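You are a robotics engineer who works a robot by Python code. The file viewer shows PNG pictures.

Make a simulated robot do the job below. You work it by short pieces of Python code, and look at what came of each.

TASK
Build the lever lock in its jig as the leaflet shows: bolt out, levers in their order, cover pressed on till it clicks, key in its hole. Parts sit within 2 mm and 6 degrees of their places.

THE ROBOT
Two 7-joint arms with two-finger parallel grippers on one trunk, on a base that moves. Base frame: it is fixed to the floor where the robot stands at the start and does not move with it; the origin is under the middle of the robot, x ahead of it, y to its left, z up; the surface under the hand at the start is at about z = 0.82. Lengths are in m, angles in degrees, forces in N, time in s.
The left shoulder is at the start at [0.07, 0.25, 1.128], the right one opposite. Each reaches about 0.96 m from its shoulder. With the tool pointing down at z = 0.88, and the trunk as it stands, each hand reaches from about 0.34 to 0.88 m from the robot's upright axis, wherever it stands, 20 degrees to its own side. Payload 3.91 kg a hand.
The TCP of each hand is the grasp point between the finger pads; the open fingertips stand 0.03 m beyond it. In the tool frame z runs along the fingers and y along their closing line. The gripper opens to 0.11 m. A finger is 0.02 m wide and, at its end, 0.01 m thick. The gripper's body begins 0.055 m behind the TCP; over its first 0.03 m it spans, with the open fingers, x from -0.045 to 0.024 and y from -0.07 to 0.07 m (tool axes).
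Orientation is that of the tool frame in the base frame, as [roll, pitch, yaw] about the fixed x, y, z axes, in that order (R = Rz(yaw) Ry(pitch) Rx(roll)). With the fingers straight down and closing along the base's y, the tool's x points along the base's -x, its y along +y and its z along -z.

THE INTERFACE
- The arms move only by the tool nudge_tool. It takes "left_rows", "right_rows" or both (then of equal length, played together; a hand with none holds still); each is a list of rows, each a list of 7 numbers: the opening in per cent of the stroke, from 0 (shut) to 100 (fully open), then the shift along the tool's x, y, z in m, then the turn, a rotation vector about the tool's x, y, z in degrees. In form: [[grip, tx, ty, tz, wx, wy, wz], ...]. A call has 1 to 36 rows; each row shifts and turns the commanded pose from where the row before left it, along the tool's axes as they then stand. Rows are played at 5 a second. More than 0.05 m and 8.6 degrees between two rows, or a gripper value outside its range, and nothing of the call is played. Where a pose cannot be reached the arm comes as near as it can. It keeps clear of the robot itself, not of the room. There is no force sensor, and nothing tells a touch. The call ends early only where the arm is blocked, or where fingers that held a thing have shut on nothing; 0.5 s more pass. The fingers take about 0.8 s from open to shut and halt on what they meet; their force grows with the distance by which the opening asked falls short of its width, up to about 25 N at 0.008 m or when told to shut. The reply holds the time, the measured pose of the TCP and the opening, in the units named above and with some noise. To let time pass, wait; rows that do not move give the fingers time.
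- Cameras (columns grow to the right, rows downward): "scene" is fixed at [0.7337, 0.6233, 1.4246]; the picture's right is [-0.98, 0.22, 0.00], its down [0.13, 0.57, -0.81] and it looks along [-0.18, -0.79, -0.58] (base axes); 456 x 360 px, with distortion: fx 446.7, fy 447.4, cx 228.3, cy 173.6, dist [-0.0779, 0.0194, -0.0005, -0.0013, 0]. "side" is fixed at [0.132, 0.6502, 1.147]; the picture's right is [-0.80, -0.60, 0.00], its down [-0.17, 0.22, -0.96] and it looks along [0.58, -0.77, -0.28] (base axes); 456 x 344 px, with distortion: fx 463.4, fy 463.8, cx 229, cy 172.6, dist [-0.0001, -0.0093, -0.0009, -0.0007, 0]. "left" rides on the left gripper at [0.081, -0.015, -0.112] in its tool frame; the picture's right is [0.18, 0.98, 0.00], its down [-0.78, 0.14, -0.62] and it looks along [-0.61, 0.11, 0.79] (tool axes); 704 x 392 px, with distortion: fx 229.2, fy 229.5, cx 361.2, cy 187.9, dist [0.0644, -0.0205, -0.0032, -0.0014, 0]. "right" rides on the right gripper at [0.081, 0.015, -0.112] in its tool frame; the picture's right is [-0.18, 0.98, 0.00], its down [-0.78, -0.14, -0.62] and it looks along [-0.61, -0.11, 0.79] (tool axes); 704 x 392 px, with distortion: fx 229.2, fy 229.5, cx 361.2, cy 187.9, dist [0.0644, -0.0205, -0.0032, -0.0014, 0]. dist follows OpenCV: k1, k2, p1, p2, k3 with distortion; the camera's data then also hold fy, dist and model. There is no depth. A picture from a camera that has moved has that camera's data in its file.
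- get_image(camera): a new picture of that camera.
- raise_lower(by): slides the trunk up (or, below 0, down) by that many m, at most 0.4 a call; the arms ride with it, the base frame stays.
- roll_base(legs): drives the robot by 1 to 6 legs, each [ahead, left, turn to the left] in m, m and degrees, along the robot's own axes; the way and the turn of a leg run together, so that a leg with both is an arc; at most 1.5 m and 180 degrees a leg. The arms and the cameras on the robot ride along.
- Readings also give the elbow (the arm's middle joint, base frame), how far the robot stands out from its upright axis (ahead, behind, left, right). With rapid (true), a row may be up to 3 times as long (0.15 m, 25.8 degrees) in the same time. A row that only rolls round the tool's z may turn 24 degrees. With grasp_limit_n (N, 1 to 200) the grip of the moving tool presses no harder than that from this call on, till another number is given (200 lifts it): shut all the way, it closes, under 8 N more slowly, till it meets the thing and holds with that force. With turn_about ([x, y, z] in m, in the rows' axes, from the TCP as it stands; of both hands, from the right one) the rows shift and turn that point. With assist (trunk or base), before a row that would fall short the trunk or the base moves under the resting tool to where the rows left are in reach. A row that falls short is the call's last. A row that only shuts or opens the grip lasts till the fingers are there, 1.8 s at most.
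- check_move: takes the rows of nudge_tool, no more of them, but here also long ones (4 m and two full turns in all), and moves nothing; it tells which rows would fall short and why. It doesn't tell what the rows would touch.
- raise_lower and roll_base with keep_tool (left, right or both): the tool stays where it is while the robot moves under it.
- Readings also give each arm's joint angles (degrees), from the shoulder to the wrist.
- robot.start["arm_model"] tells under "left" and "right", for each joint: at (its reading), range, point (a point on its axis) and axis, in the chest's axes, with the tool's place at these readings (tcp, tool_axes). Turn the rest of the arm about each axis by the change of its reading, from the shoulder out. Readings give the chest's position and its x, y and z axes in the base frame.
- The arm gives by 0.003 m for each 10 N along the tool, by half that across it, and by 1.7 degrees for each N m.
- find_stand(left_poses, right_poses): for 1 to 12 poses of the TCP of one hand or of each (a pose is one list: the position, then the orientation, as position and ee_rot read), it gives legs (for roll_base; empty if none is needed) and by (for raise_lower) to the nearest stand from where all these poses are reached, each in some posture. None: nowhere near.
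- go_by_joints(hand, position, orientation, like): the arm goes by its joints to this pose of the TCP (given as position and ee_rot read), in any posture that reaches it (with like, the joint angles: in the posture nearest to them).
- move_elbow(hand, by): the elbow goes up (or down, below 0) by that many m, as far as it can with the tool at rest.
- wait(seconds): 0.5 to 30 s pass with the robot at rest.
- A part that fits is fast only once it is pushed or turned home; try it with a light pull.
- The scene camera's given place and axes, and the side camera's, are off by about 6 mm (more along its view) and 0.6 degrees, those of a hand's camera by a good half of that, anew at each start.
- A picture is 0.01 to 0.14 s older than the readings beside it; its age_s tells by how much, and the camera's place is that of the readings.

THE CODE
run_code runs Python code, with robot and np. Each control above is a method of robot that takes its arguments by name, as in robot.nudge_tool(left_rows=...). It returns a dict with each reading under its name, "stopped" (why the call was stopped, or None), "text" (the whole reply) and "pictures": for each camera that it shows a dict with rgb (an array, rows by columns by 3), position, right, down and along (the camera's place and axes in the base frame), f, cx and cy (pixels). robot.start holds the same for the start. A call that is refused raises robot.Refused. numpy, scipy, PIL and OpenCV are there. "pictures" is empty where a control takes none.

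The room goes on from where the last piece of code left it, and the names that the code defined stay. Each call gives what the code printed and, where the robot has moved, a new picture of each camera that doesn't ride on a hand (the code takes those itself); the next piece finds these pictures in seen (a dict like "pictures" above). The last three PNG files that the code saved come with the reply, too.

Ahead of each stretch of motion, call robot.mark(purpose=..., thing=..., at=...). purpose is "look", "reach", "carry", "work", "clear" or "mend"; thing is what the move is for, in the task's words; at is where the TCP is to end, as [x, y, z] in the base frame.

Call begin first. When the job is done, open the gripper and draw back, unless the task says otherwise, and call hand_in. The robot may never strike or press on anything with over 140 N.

Request:
begin()

```text
The code runs in /workdir/runs/start0.
clock: 0.0
left_position: [0.5331, 0.0895, 1.1738]
left_ee_rot: [179.9, -0.1, -180.0]
left_width: 0.11
left_joint angles: [100.8, 26.1, -67.6, 97.0, -76.0, 115.2, -104.0]
left_elbow: [0.4284, 0.4094, 1.2057]
right_position: [0.4767, -0.3275, 1.0802]
right_ee_rot: [-179.9, -0.2, 179.9]
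right_width: 0.1099
right_joint angles: [82.2, 61.8, -56.5, 117.6, -80.5, 115.2, -123.2]
right_elbow: [0.275, -0.5956, 1.1098]
trunk travel left (down, up): [-0.563, 0.377]
robot x, y, heading: [0.0009, -0.0015, 0.2]
stands out: [0.582, 0.29, 0.488, 0.679]
chest position: [0.0038, -0.0015, 1.1278]
chest axes: [[1.0, 0.0, -0.0038], [0.0, 1.0, 0.0009], [0.0038, -0.0009, 1.0]]
at 0 s; pictures: scene, side
```

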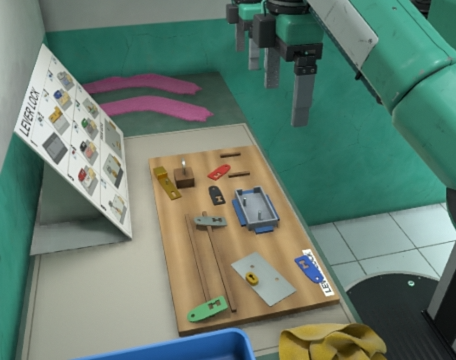

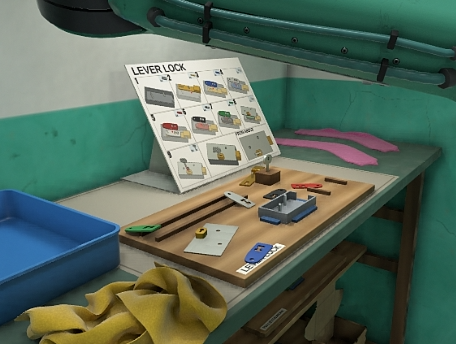

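```python
from PIL import Image
import cv2, json
print(robot.start.keys())
print({k:v for k,v in robot.start.items() if k not in('pictures','text')})
def save(p,name,s=2):
    im=Image.fromarray(p['rgb']); im=im.resize((im.width*s,im.height*s),Image.LANCZOS); im.save(name)
P0={}
for c in ['left','right','scene','side']:
    r=robot.get_image(camera=c)
    P0[c]=r['pictures'][c]
print(r.keys(), {k:v for k,v in P0['left'].items() if k!='rgb'})
save(P0['left'],'l.png');save(P0['right'],'r.png');save(P0['side'],'s.png',3)
```

```text
dict_keys(['stopped', 'text', 'clock', 'left_position', 'left_ee_rot', 'left_width', 'left_joint angles', 'left_elbow', 'right_position', 'right_ee_rot', 'right_width', 'right_joint angles', 'right_elbow', 'trunk travel left (down, up)', 'robot x, y, heading', 'stands out', 'chest position', 'chest axes', 'pictures', 'arm_model'])
{'stopped': None, 'clock': 0.0, 'left_position': [0.5331, 0.0895, 1.1738], 'left_ee_rot': [179.9, -0.1, -180.0], 'left_width': 0.11, 'left_joint angles': [100.8, 26.1, -67.6, 97.0, -76.0, 115.2, -104.0], 'left_elbow': [0.4284, 0.4094, 1.2057], 'right_position': [0.4767, -0.3275, 1.0802], 'right_ee_rot': [-179.9, -0.2, 179.9], 'right_width': 0.1099, 'right_joint angles': [82.2, 61.8, -56.5, 117.6, -80.5, 115.2, -123.2], 'right_elbow': [0.275, -0.5956, 1.1098], 'trunk travel left (down, up)': [-0.563, 0.377], 'robot x, y, heading': [0.0009, -0.0015, 0.2], 'stands out': [0.582, 0.29, 0.488, 0.679], 'chest position': [0.0038, -0.0015, 1.1278], 'chest axes': [[1.0, 0.0, -0.0038], [0.0, 1.0, 0.0009], [0.0038, -0.0009, 1.0]], 'arm_model': {'left': {'at': [100.8, 26.07, -67.62, 96.99, -75.98, 115.2, -104.02], 'range': [[-66.0, 170.0], [-23.0, 147.0], [-147.0, 147.0], [2.0, 144.0], [-164.0, 164.0], [-115.0, 115.0], [-172.0, 172.0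]], 'point': [[0.0657, 0.1754, 0.0004], [0.0657, 0.251, 0.0004], [0.1715, 0.3038, 0.0209], [0.4249, 0.4103, 0.0779], [0.4689, 0.3131, 0.1331], [0.5233, 0.0923, 0.2407], [0.5237, 0.0923, 0.1857]], 'axis': [[0.0, -1.0, 0.0009], [-0.1911, 0.0009, 0.9816], [-0.8817, -0.4396, -0.1712], [0.3409, -0.3428, -0.8754], [-0.2164, 0.8775, -0.428], [0.9702, 0.2423, 0.0062], [-0.0066, 0.0009, 1.0]], 'slides': [False, False, False, False, False, False, False], 'tcp': [0.5246, 0.0921, 0.0507], 'tool_axes': [[-1.0, 0.0, -0.0066], [0.0, 1.0, -0.0009], [0.0066, -0.0009, -1.0]]}, 'right': {'at': [82.24, 61.78, -56.47, 117.6, -80.54, 115.17, -123.18], 'range': [[-66.0, 170.0], [-23.0, 147.0], [-147.0, 147.0], [2.0, 144.0], [-164.0, 164.0], [-115.0, 115.0], [-172.0, 172.0]], 'point': [[0.0657, -0.1734, 0.0007], [0.0657, -0.249, 0.0008], [0.122, -0.3547, -0.0065], [0.2692, -0.5936, -0.0147], [0.3432, -0.5158, 0.0391], [0.4671, -0.3251, 0.1467], [0.4675, -0.3251, 0.0917]], 'axis': [[0.0, -1.0, 0.0009], [-0.1313, -0.0009, -0.9913], [0.4687, -0.8812, -0.0613], [-0.3731, -0.2604, 0.8905], [0.4924, 0.7579, 0.4279], [-0.837, 0.5472, -0.0061], [0.0066, -0.001, -1.0]], 'slides': [False, False, False, False, False, False, False], 'tcp': [0.4684, -0.3253, -0.0433], 'tool_axes': [[-1.0, -0.0001, -0.0066], [-0.0001, 1.0, -0.001], [0.0066, -0.001, -1.0]]}}}
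dict_keys(['stopped', 'text', 'taken', 'pictures']) {'position': array([0.453 , 0.0759, 1.2855]), 'right': array([-0.1776,  0.9841,  0.0014]), 'down': array([0.7767, 0.1392, 0.6143]), 'along': array([ 0.6044,  0.1102, -0.7891]), 'f': 229.2, 'cx': 361.2, 'cy': 187.9, 'fy': 229.5, 'dist': array([ 0.0644, -0.0205, -0.0032, -0.0014,  0.    ]), 'model': 'radial', 'age_s': 0.024}
at 0 s; pictures: l.png, r.png, s.png
```

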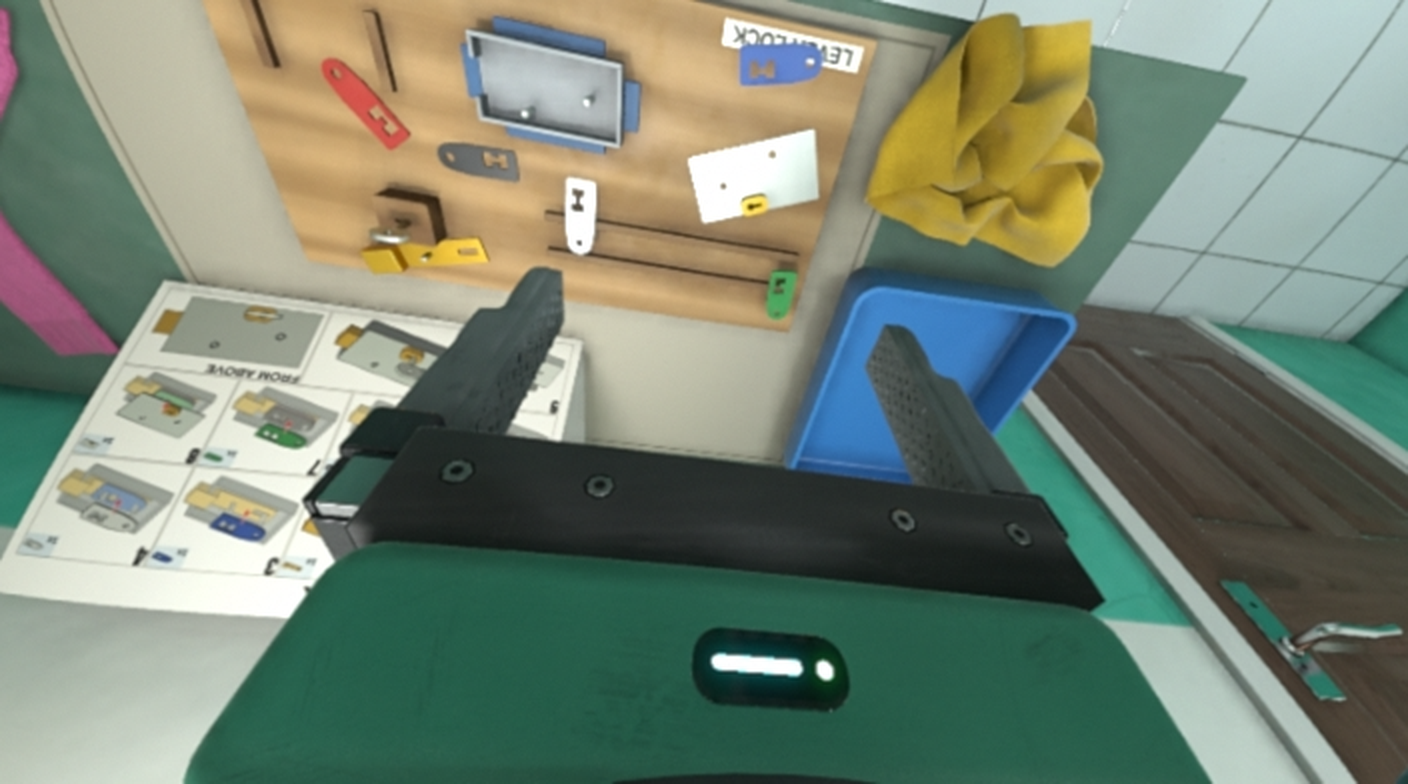

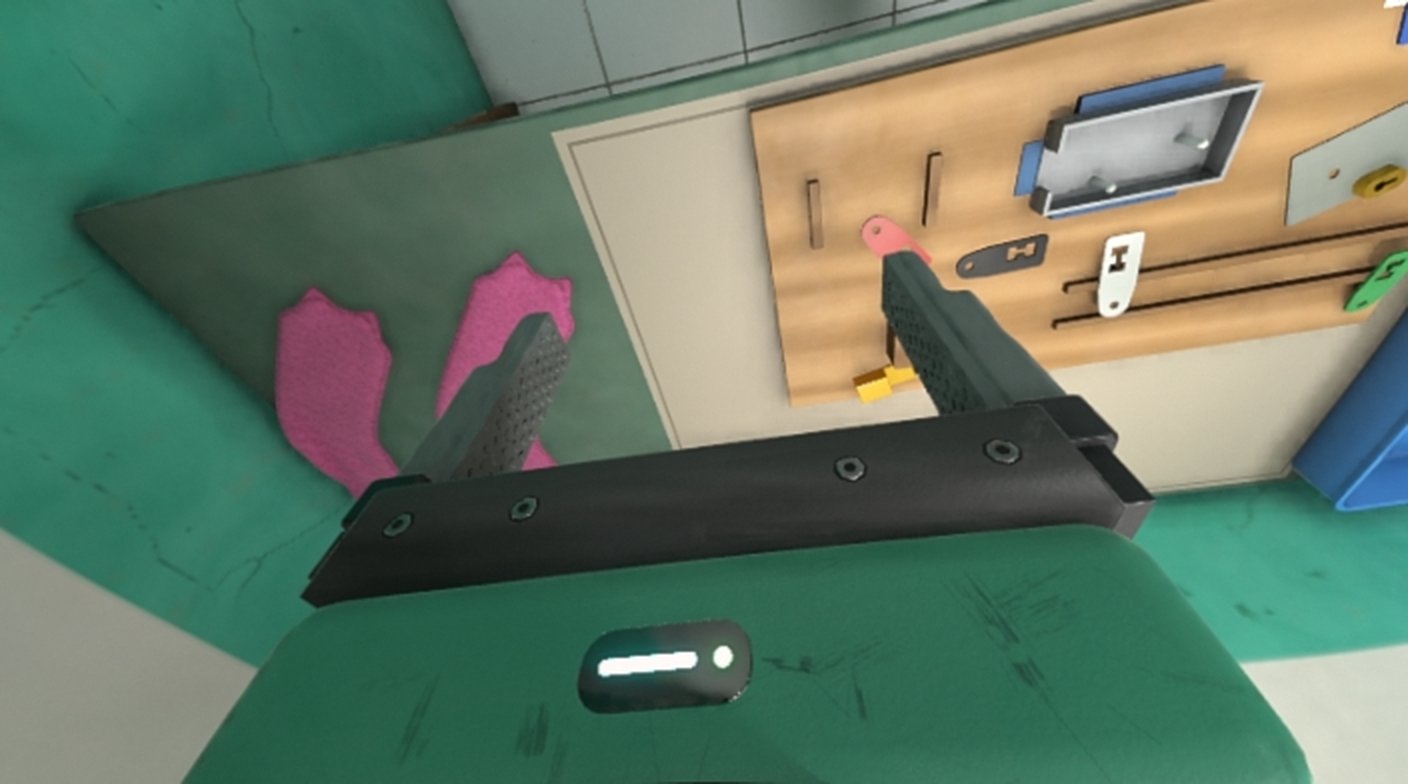

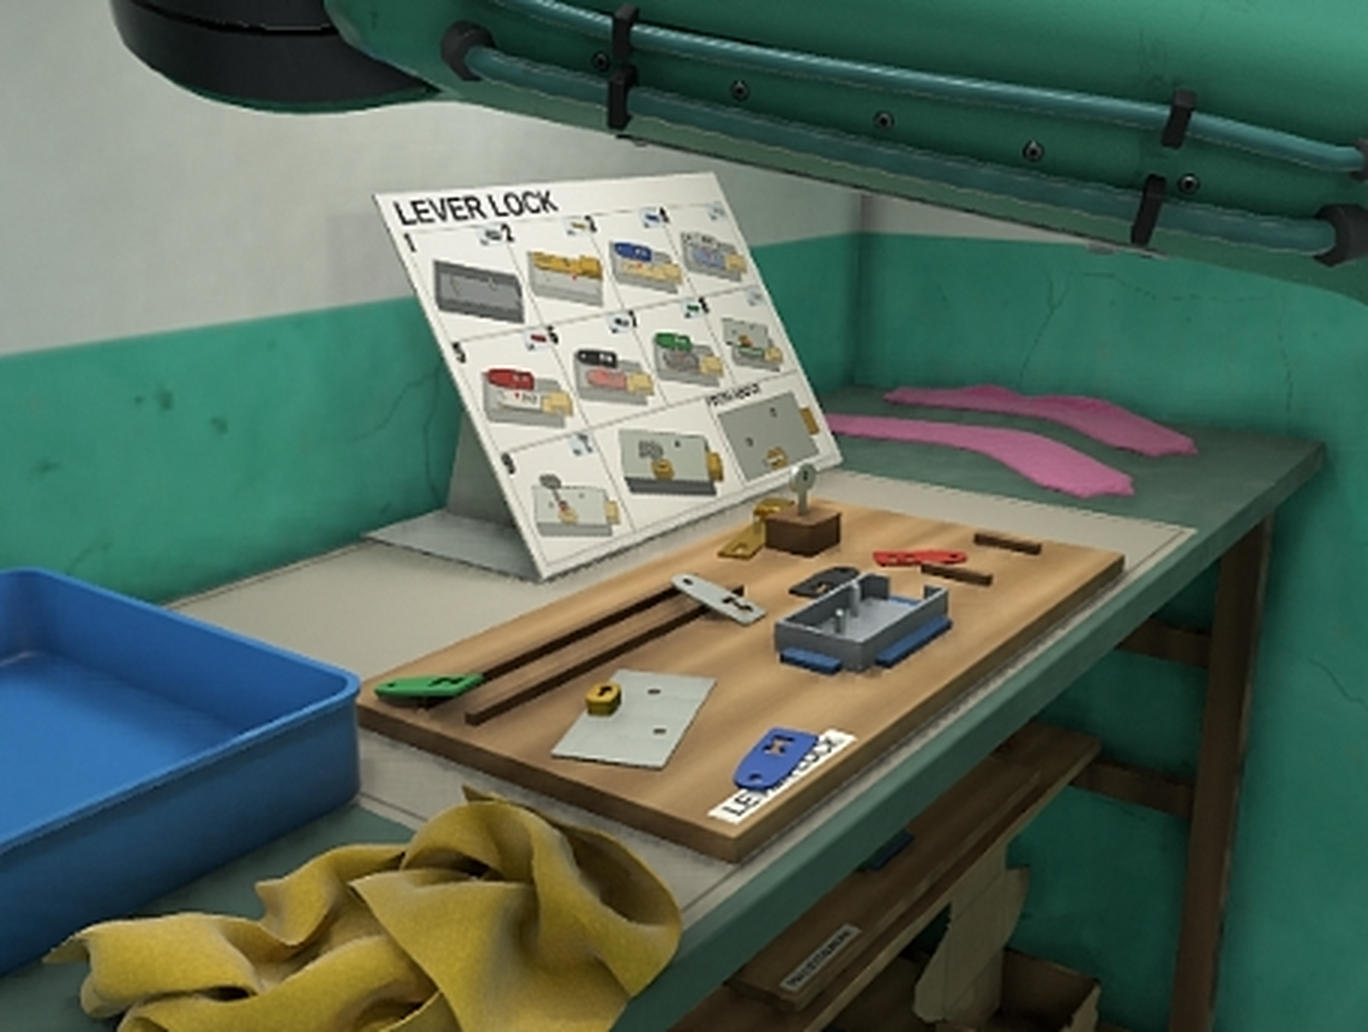

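```python
from scipy.spatial.transform import Rotation as Rot
from scipy.optimize import least_squares
def grab(c,n=6):
    ps=[robot.get_image(camera=c)['pictures'][c] for _ in range(n)]
    p=dict(ps[-1]); p['rgb']=np.clip(np.mean([q['rgb'].astype(float) for q in ps],0)+.5,0,255).astype(np.uint8)
    for k in('position','right','down','along'): p[k]=np.mean([q[k] for q in ps],0)
    return p
def Kd(p): return np.array([[p['f'],0,p['cx']],[0,p.get('fy',p['f']),p['cy']],[0,0,1.]]),np.array(p.get('dist',np.zeros(5)),float)
def camR(p):
    M=np.array([p['right'],p['down'],p['along']],float); U,_,V=np.linalg.svd(M); return U@V
def proj(p,X):
    X=np.asarray(X,float); sh=X.shape[:-1]; X=X.reshape(-1,3)
    c=(X-np.array(p['position']))@camR(p).T
    K,d=Kd(p); x=c[:,0]/c[:,2]; y=c[:,1]/c[:,2]; r2=x*x+y*y
    rad=1+d[0]*r2+d[1]*r2**2+d[4]*r2**3
    xd=x*rad+2*d[2]*x*y+d[3]*(r2+2*x*x); yd=y*rad+d[2]*(r2+2*y*y)+2*d[3]*x*y
    return np.stack([K[0,0]*xd+K[0,2],K[1,1]*yd+K[1,2]],-1).reshape(sh+(2,))
def ray(p,uv):
    K,d=Kd(p); uv=np.asarray(uv,float).reshape(-1,1,2)
    n=cv2.undistortPointsIter(uv,K,d,None,None,(cv2.TERM_CRITERIA_COUNT|cv2.TERM_CRITERIA_EPS,50,1e-9)).reshape(-1,2)
    v=np.c_[n,np.ones(len(n))]@camR(p); return v/np.linalg.norm(v,axis=1,keepdims=True)
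def onz(p,uv,z):
    v=ray(p,uv); o=np.array(p['position']); return o+v*((z-o[2])/v[:,2])[:,None]
def tri(obs):
    A=np.zeros((3,3));b=np.zeros(3);L=[]
    for p,uv in obs:
        v=ray(p,uv)[0];o=np.array(p['position']);M=np.eye(3)-np.outer(v,v);A+=M;b+=M@o;L.append((M,o))
    X=np.linalg.solve(A,b); return X,[round(float(np.linalg.norm(M@(X-o))*1000),1) for M,o in L]
def crop(p,box,s,name=None,grid=True,rot=False):
    x0,y0,x1,y1=box
    im=p['rgb'] if isinstance(p,dict) else p
    M=np.array([[1/s,0,x0],[0,1/s,y0]])
    o=cv2.warpAffine(im,M,(int((x1-x0)*s),int((y1-y0)*s)),flags=cv2.INTER_CUBIC|cv2.WARP_INVERSE_MAP)
    if grid:
        st=10 if s>=5 else 20
        for x in range(int(np.ceil(x0/st))*st,int(x1),st):
            X=int((x-x0)*s); cv2.line(o,(X,0),(X,8),(255,0,0),1); cv2.putText(o,str(x),(X-12,20),0,.4,(255,0,0),1)
        for y in range(int(np.ceil(y0/st))*st,int(y1),st):
            Y=int((y-y0)*s); cv2.line(o,(0,Y),(8,Y),(255,0,0),1); cv2.putText(o,str(y),(10,Y+4),0,.4,(255,0,0),1)
    if rot:o=o[::-1,::-1]
    if name: Image.fromarray(o).save(name)
    return o
def ortho(p,z,xr,yr,res=0.0005,name=None,grid=0.01):
    # picture: up=+x, left=+y
    xs=np.arange(xr[1],xr[0],-res); ys=np.arange(yr[1],yr[0],-res)
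    Y,X=np.meshgrid(ys,xs); uv=proj(p,np.stack([X,Y,np.full_like(X,z)],-1)).astype(np.float32)
    o=cv2.remap(p['rgb'],uv[...,0],uv[...,1],cv2.INTER_CUBIC)
    if grid:
        for x in np.arange(np.ceil(xr[0]/grid)*grid,xr[1],grid):
            r=int(round((xr[1]-x)/res)); cv2.line(o,(0,r),(8,r),(255,0,0),1); cv2.putText(o,'%d'%round(x*1000),(10,r+4),0,.38,(255,0,0),1)
        for y in np.arange(np.ceil(yr[0]/grid)*grid,yr[1],grid):
            c=int(round((yr[1]-y)/res)); cv2.line(o,(c,0),(c,8),(255,0,0),1); cv2.putText(o,'%d'%round(y*1000),(c-14,20),0,.38,(255,0,0),1)
        for x in np.arange(np.ceil(xr[0]/grid)*grid,xr[1],grid):
            for y in np.arange(np.ceil(yr[0]/grid)*grid,yr[1],grid):
                cv2.circle(o,(int(round((yr[1]-y)/res)),int(round((xr[1]-x)/res))),1,(0,255,255),-1)
    if name: Image.fromarray(o).save(name)
    return o
for c in ['left','right','scene','side']: P0[c]=grab(c,12)
def rect(p,quad,name,W=1200,H=900):
    M=cv2.getPerspectiveTransform(np.float32(quad),np.float32([[0,0],[W,0],[W,H],[0,H]]))
    o=cv2.warpPerspective(p['rgb'],M,(W,H),flags=cv2.INTER_LANCZOS4); Image.fromarray(o).save(name)
rect(P0['side'],np.array([[373,194],[714,172],[841,462],[541,581]])/3-.33,'a.png')
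crop(P0['left'],(0,130,300,320),4.5,'b.png',grid=False,rot=True)
crop(P0['scene'],(130,130,350,340),6,'c.png')
```

```text
at 0 s; pictures: a.png, b.png, c.png
```

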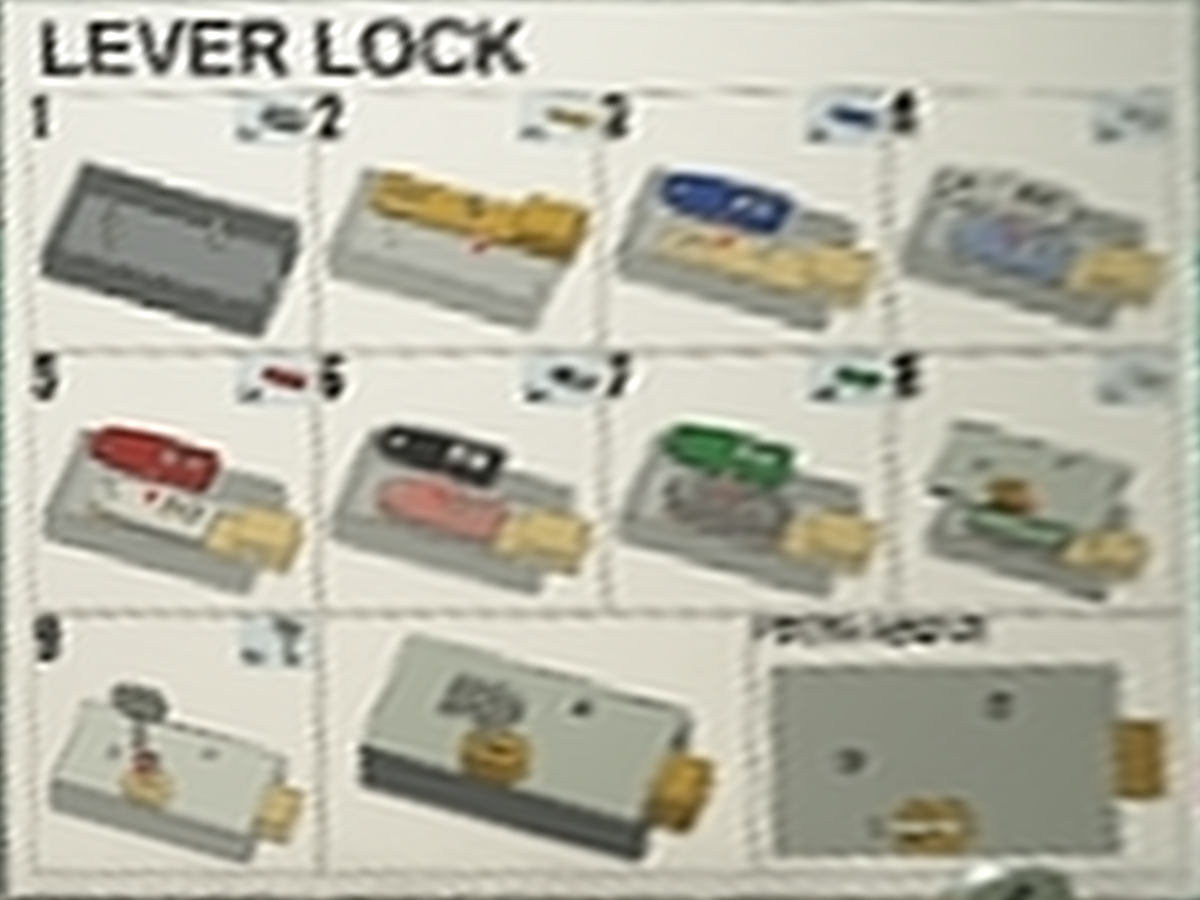

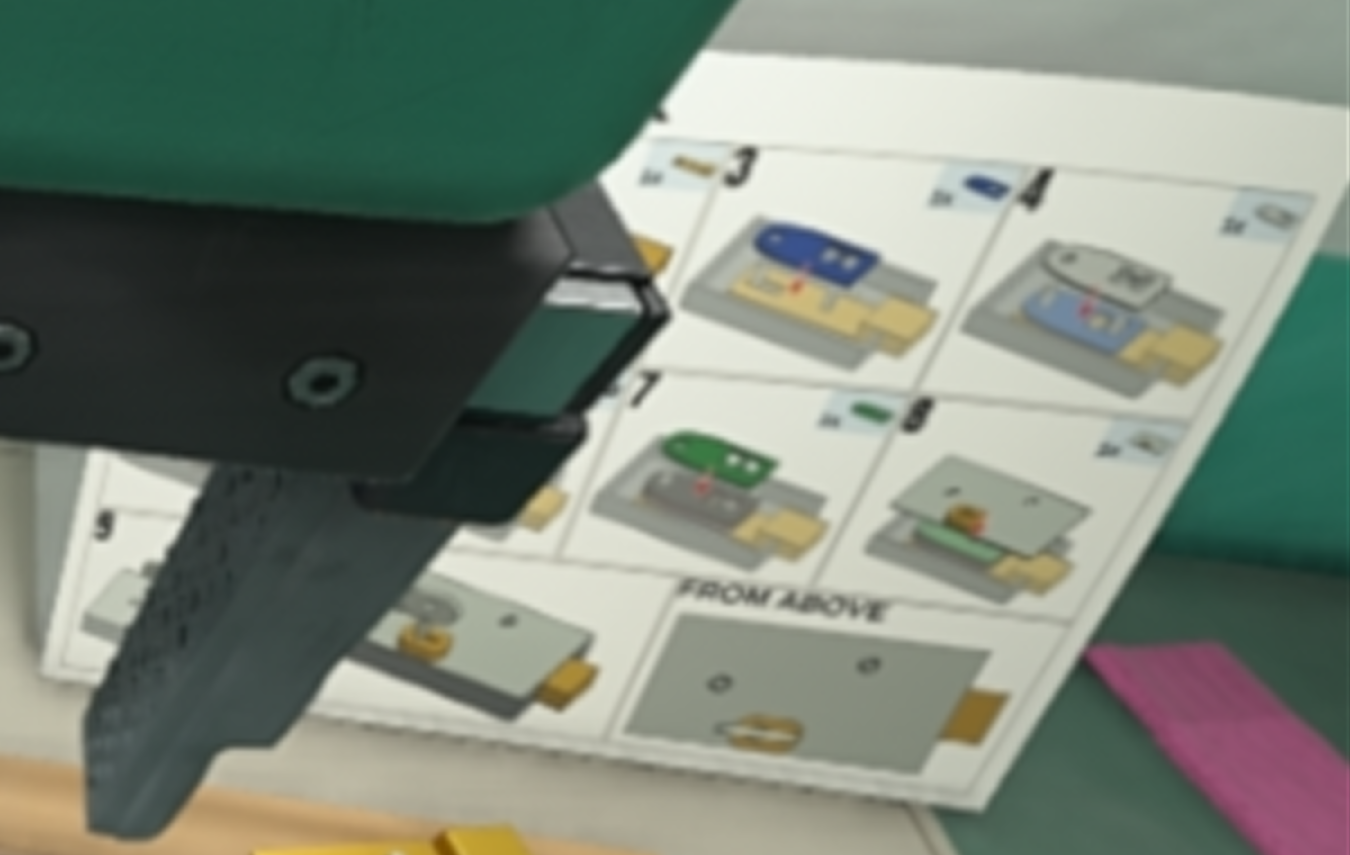

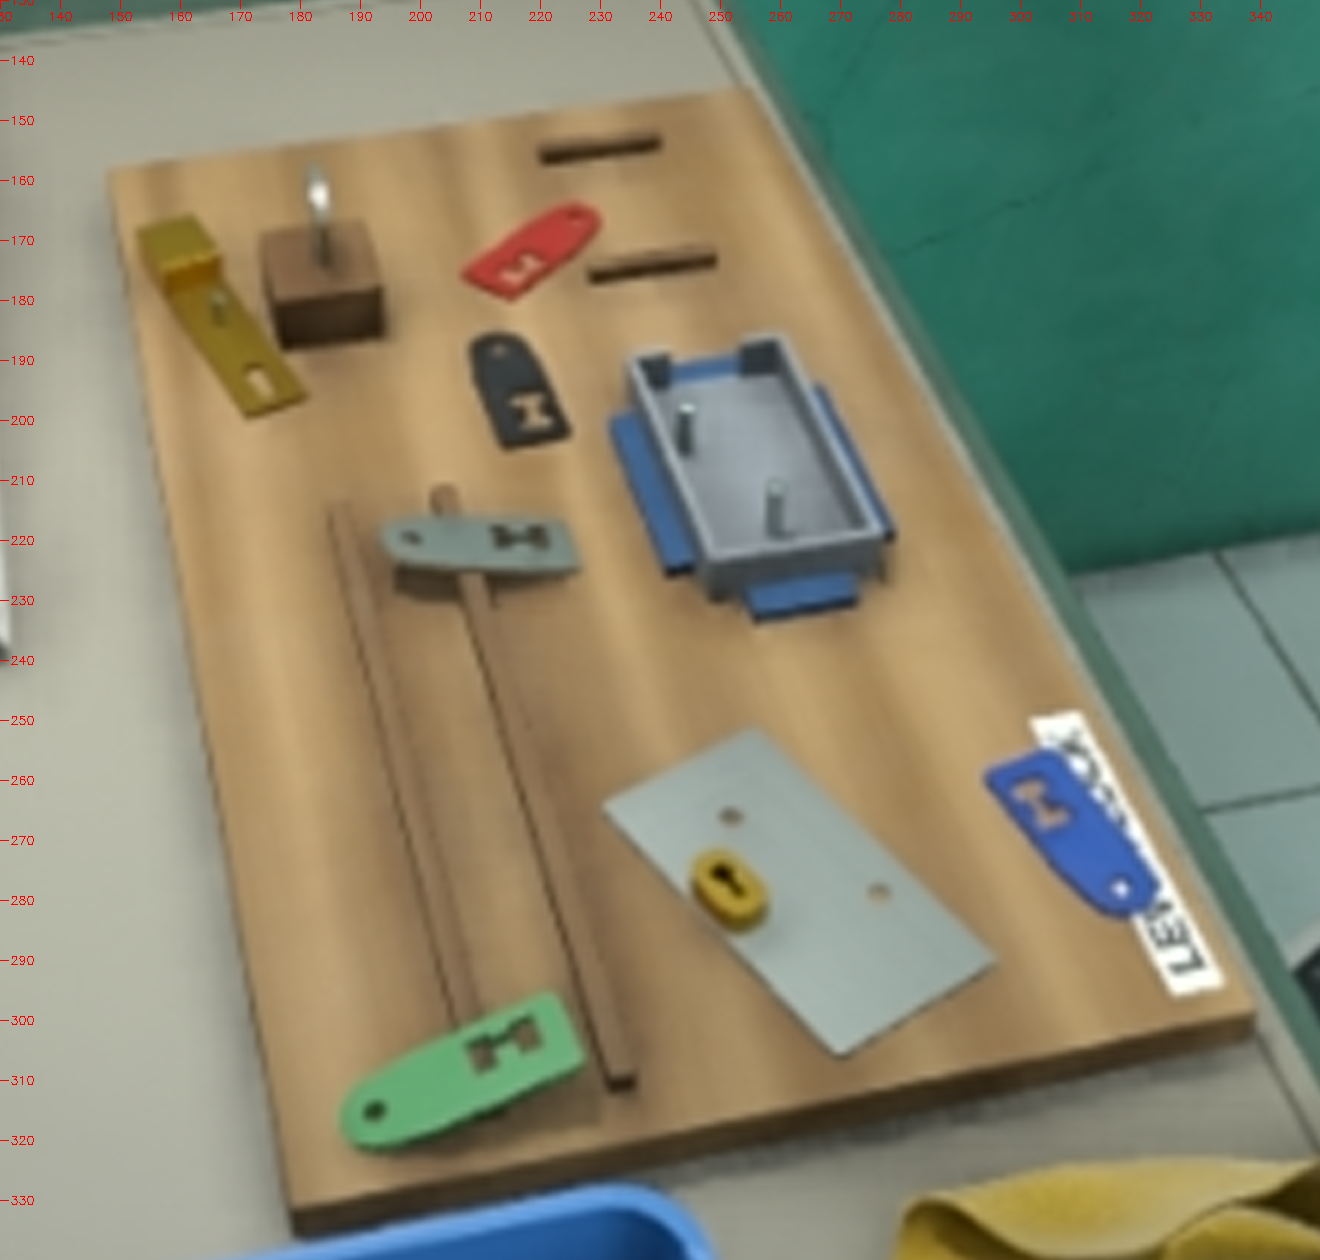

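```python
crop(P0['left'],(140,0,330,150),7,'a.png')
crop(P0['right'],(420,10,660,210),6,'b.png')
crop(P0['side'],(220,140,380,240),8,'c.png')
```

```text
at 0 s; pictures: a.png, b.png, c.png
```

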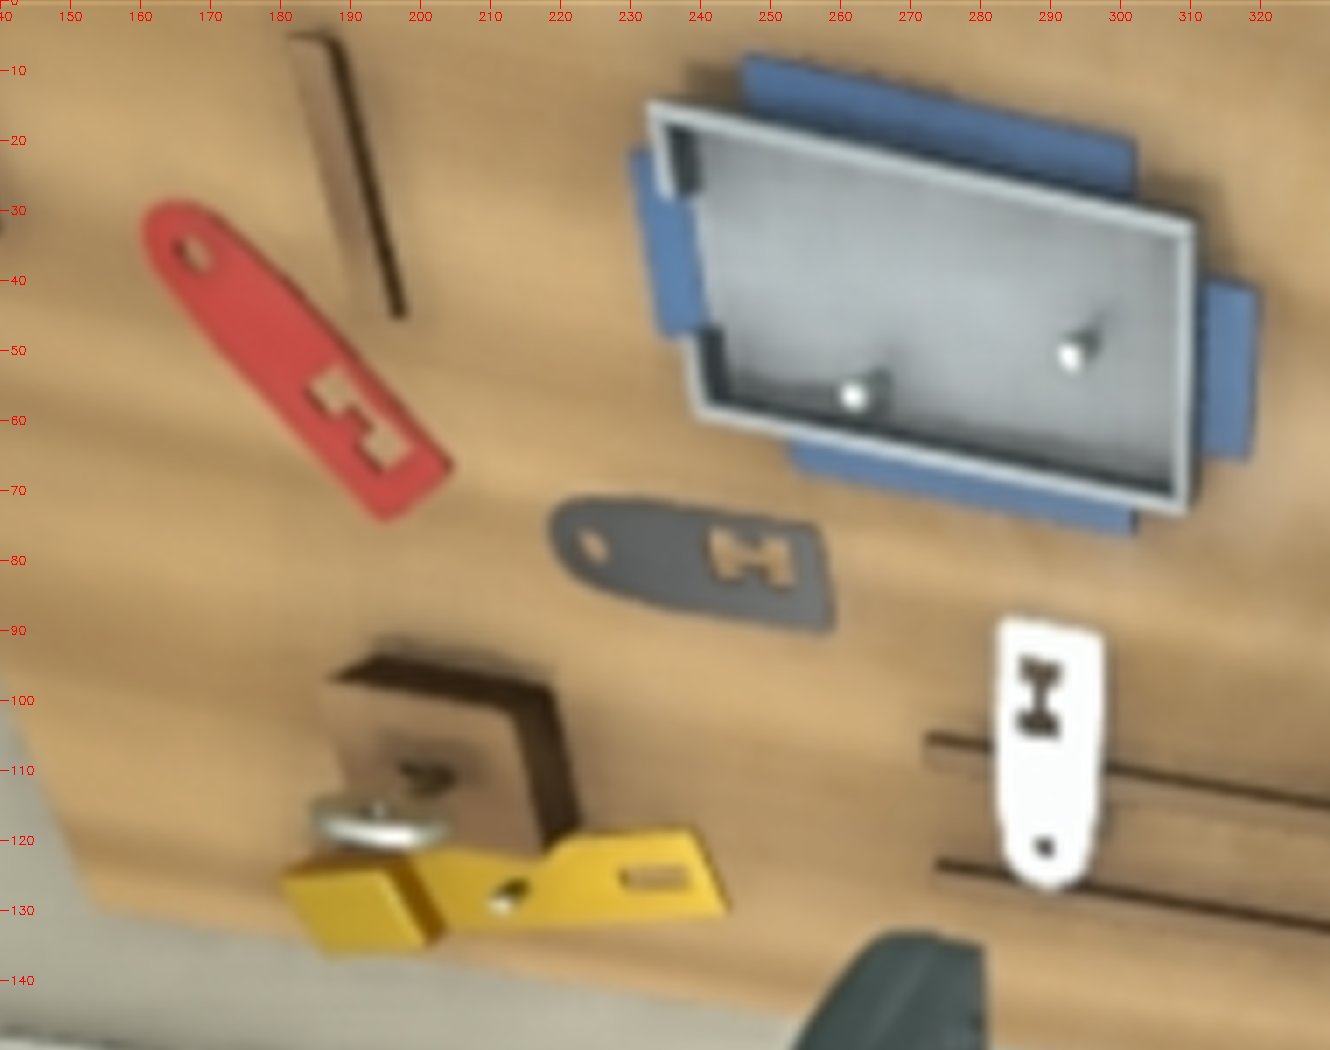

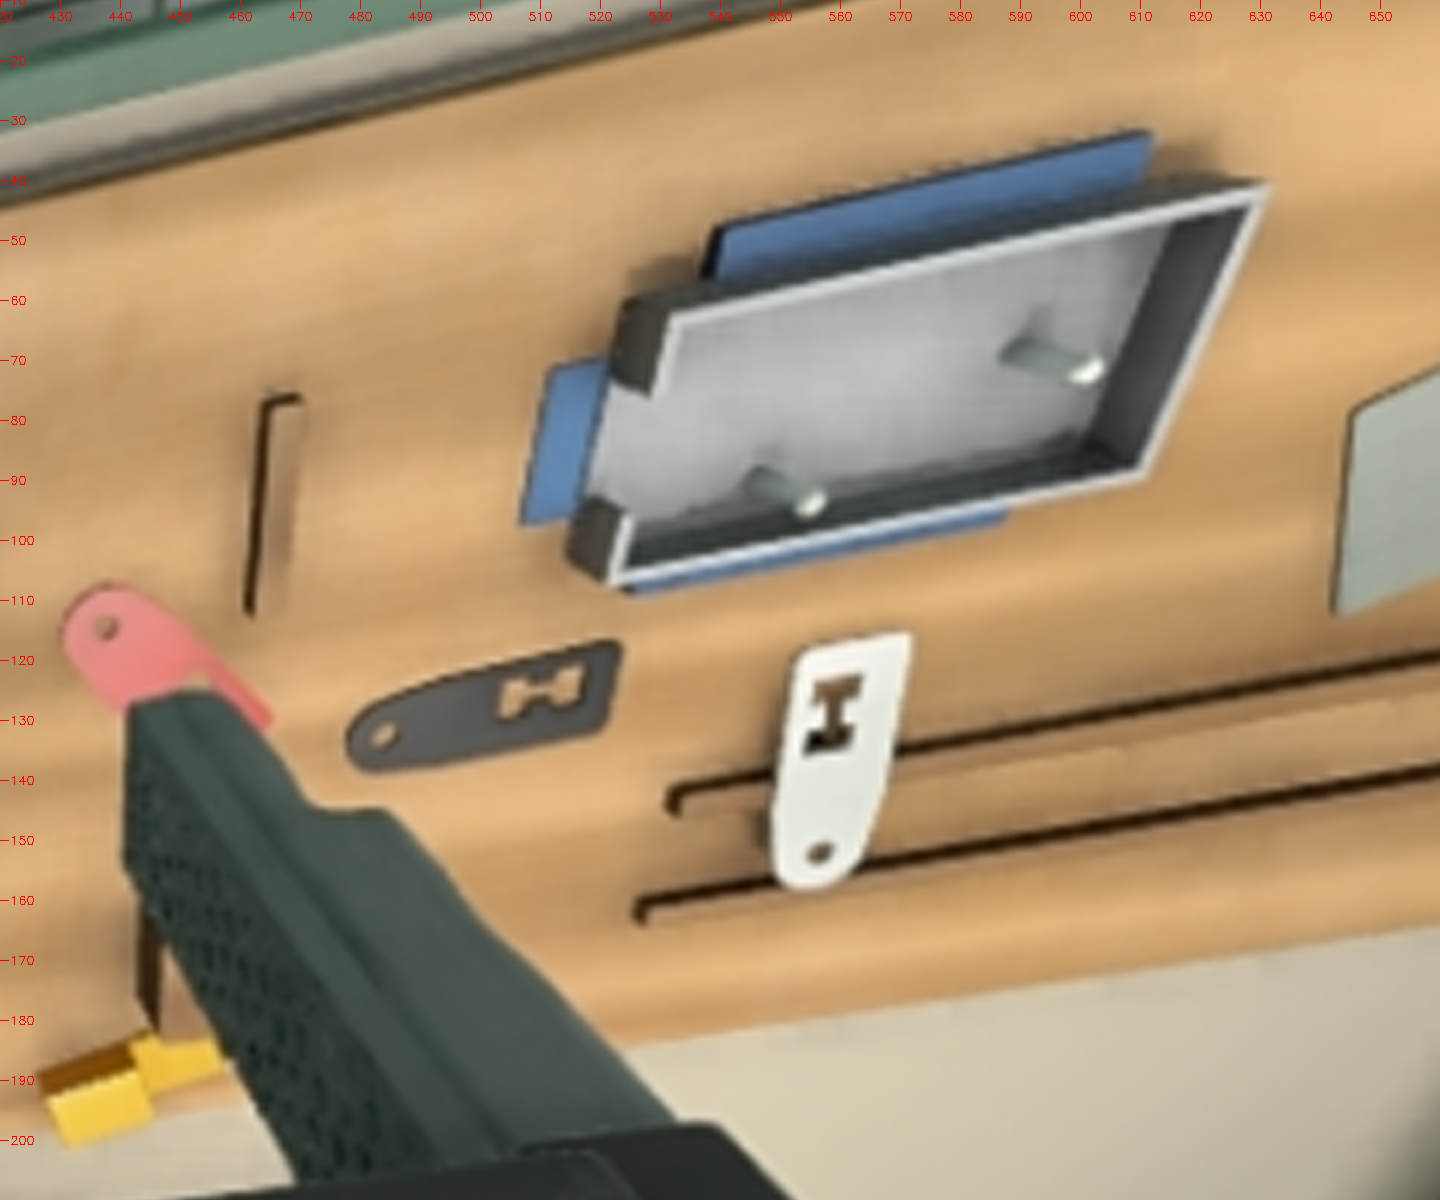

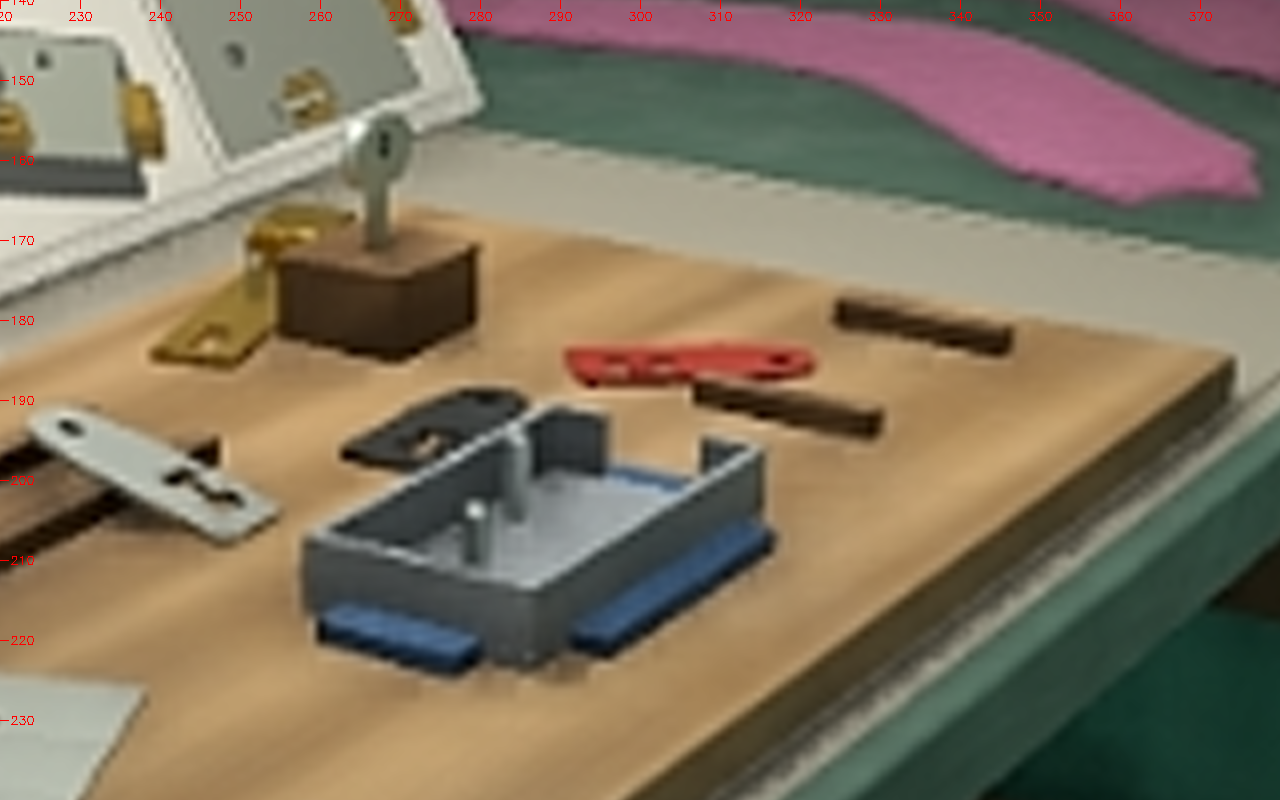

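```python
def cp(X,Y,o,s): return (o[0]+X/s,o[1]+Y/s)
Lc=lambda X,Y:cp(X,Y,(140,0),7); Rc=lambda X,Y:cp(X,Y,(420,10),6); Sd=lambda X,Y:cp(X,Y,(220,140),8); Sc=lambda X,Y:cp(X,Y,(130,130),6)
F={'A':[Lc(648,101),Rc(668,315),Sd(765,443),Sc(782,333)],
'B':[Lc(1196,222),Rc(1272,182),Sd(535,590),Sc(887,530)],
'C':[Lc(1188,516),Rc(1146,478),Sd(303,540),Sc(703,562)],
'D':[Lc(696,417),Rc(608,586),Sd(552,402),Sc(626,355)],
'piv':[Lc(1071,356),Rc(1086,369),Sd(476,508),Sc(776,487)],
'p2':[Lc(852,396),Rc(811,501),Sd(516,438),Sc(686,410)],
'blk':[Lc(593,547),Rc(385,735),Sd(487,397),Sc(499,350)],
'red':[Lc(192,253),Rc(106,627),Sd(783,358),Sc(575,214)],
'wht':[Lc(1045,847),Rc(819,852),Sd(71,428),Sc(411,538)]}
cams=['left','right','side','scene']
np.set_printoptions(precision=4,suppress=True,linewidth=160)
for k,v in F.items():
    print(k,*tri([(P0[c],u) for c,u in zip(cams,v)]),*tri([(P0[c],u) for c,u in zip(cams[:2],v)]))
ortho(P0['left'],0.838,(0.40,0.74),(-0.32,0.22),0.0004,'a.png',0.02)
ortho(P0['scene'],0.838,(0.40,0.74),(-0.32,0.22),0.0004,'b.png',0.02)
crop(P0['side'],(110,180,290,290),8,'c.png')
```

```text
A [ 0.4995 -0.1066  0.8535] [2.7, 4.5, 6.7, 5.1] [ 0.5    -0.1072  0.848 ] [2.6, 2.6]
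B [0.497  0.0057 0.8539] [3.5, 4.2, 5.1, 3.5] [0.4981 0.0066 0.848 ] [2.8, 2.8]
C [0.5562 0.0063 0.8528] [2.3, 4.0, 4.5, 3.4] [0.5564 0.0069 0.8496] [2.9, 2.9]
D [ 0.557  -0.1053  0.8538] [2.6, 3.5, 5.5, 4.6] [ 0.5581 -0.1058  0.8499] [2.5, 2.5]
piv [ 0.5268 -0.0198  0.8578] [3.0, 4.4, 5.6, 4.2] [ 0.5276 -0.0196  0.853 ] [3.0, 3.0]
p2 [ 0.5447 -0.0679  0.857 ] [2.7, 4.0, 5.8, 5.2] [ 0.5452 -0.0686  0.8541] [2.9, 2.9]
blk [ 0.5962 -0.142   0.8365] [2.5, 4.0, 6.4, 5.7] [ 0.5979 -0.1431  0.8317] [2.4, 2.4]
red [ 0.5503 -0.2177  0.8375] [2.4, 3.2, 5.6, 4.7] [ 0.5517 -0.2191  0.8327] [1.9, 1.9]
wht [ 0.6468 -0.0295  0.8502] [2.6, 3.5, 4.6, 3.9] [ 0.6485 -0.0297  0.8467] [2.5, 2.5]
at 0 s; pictures: a.png, b.png, c.png
```

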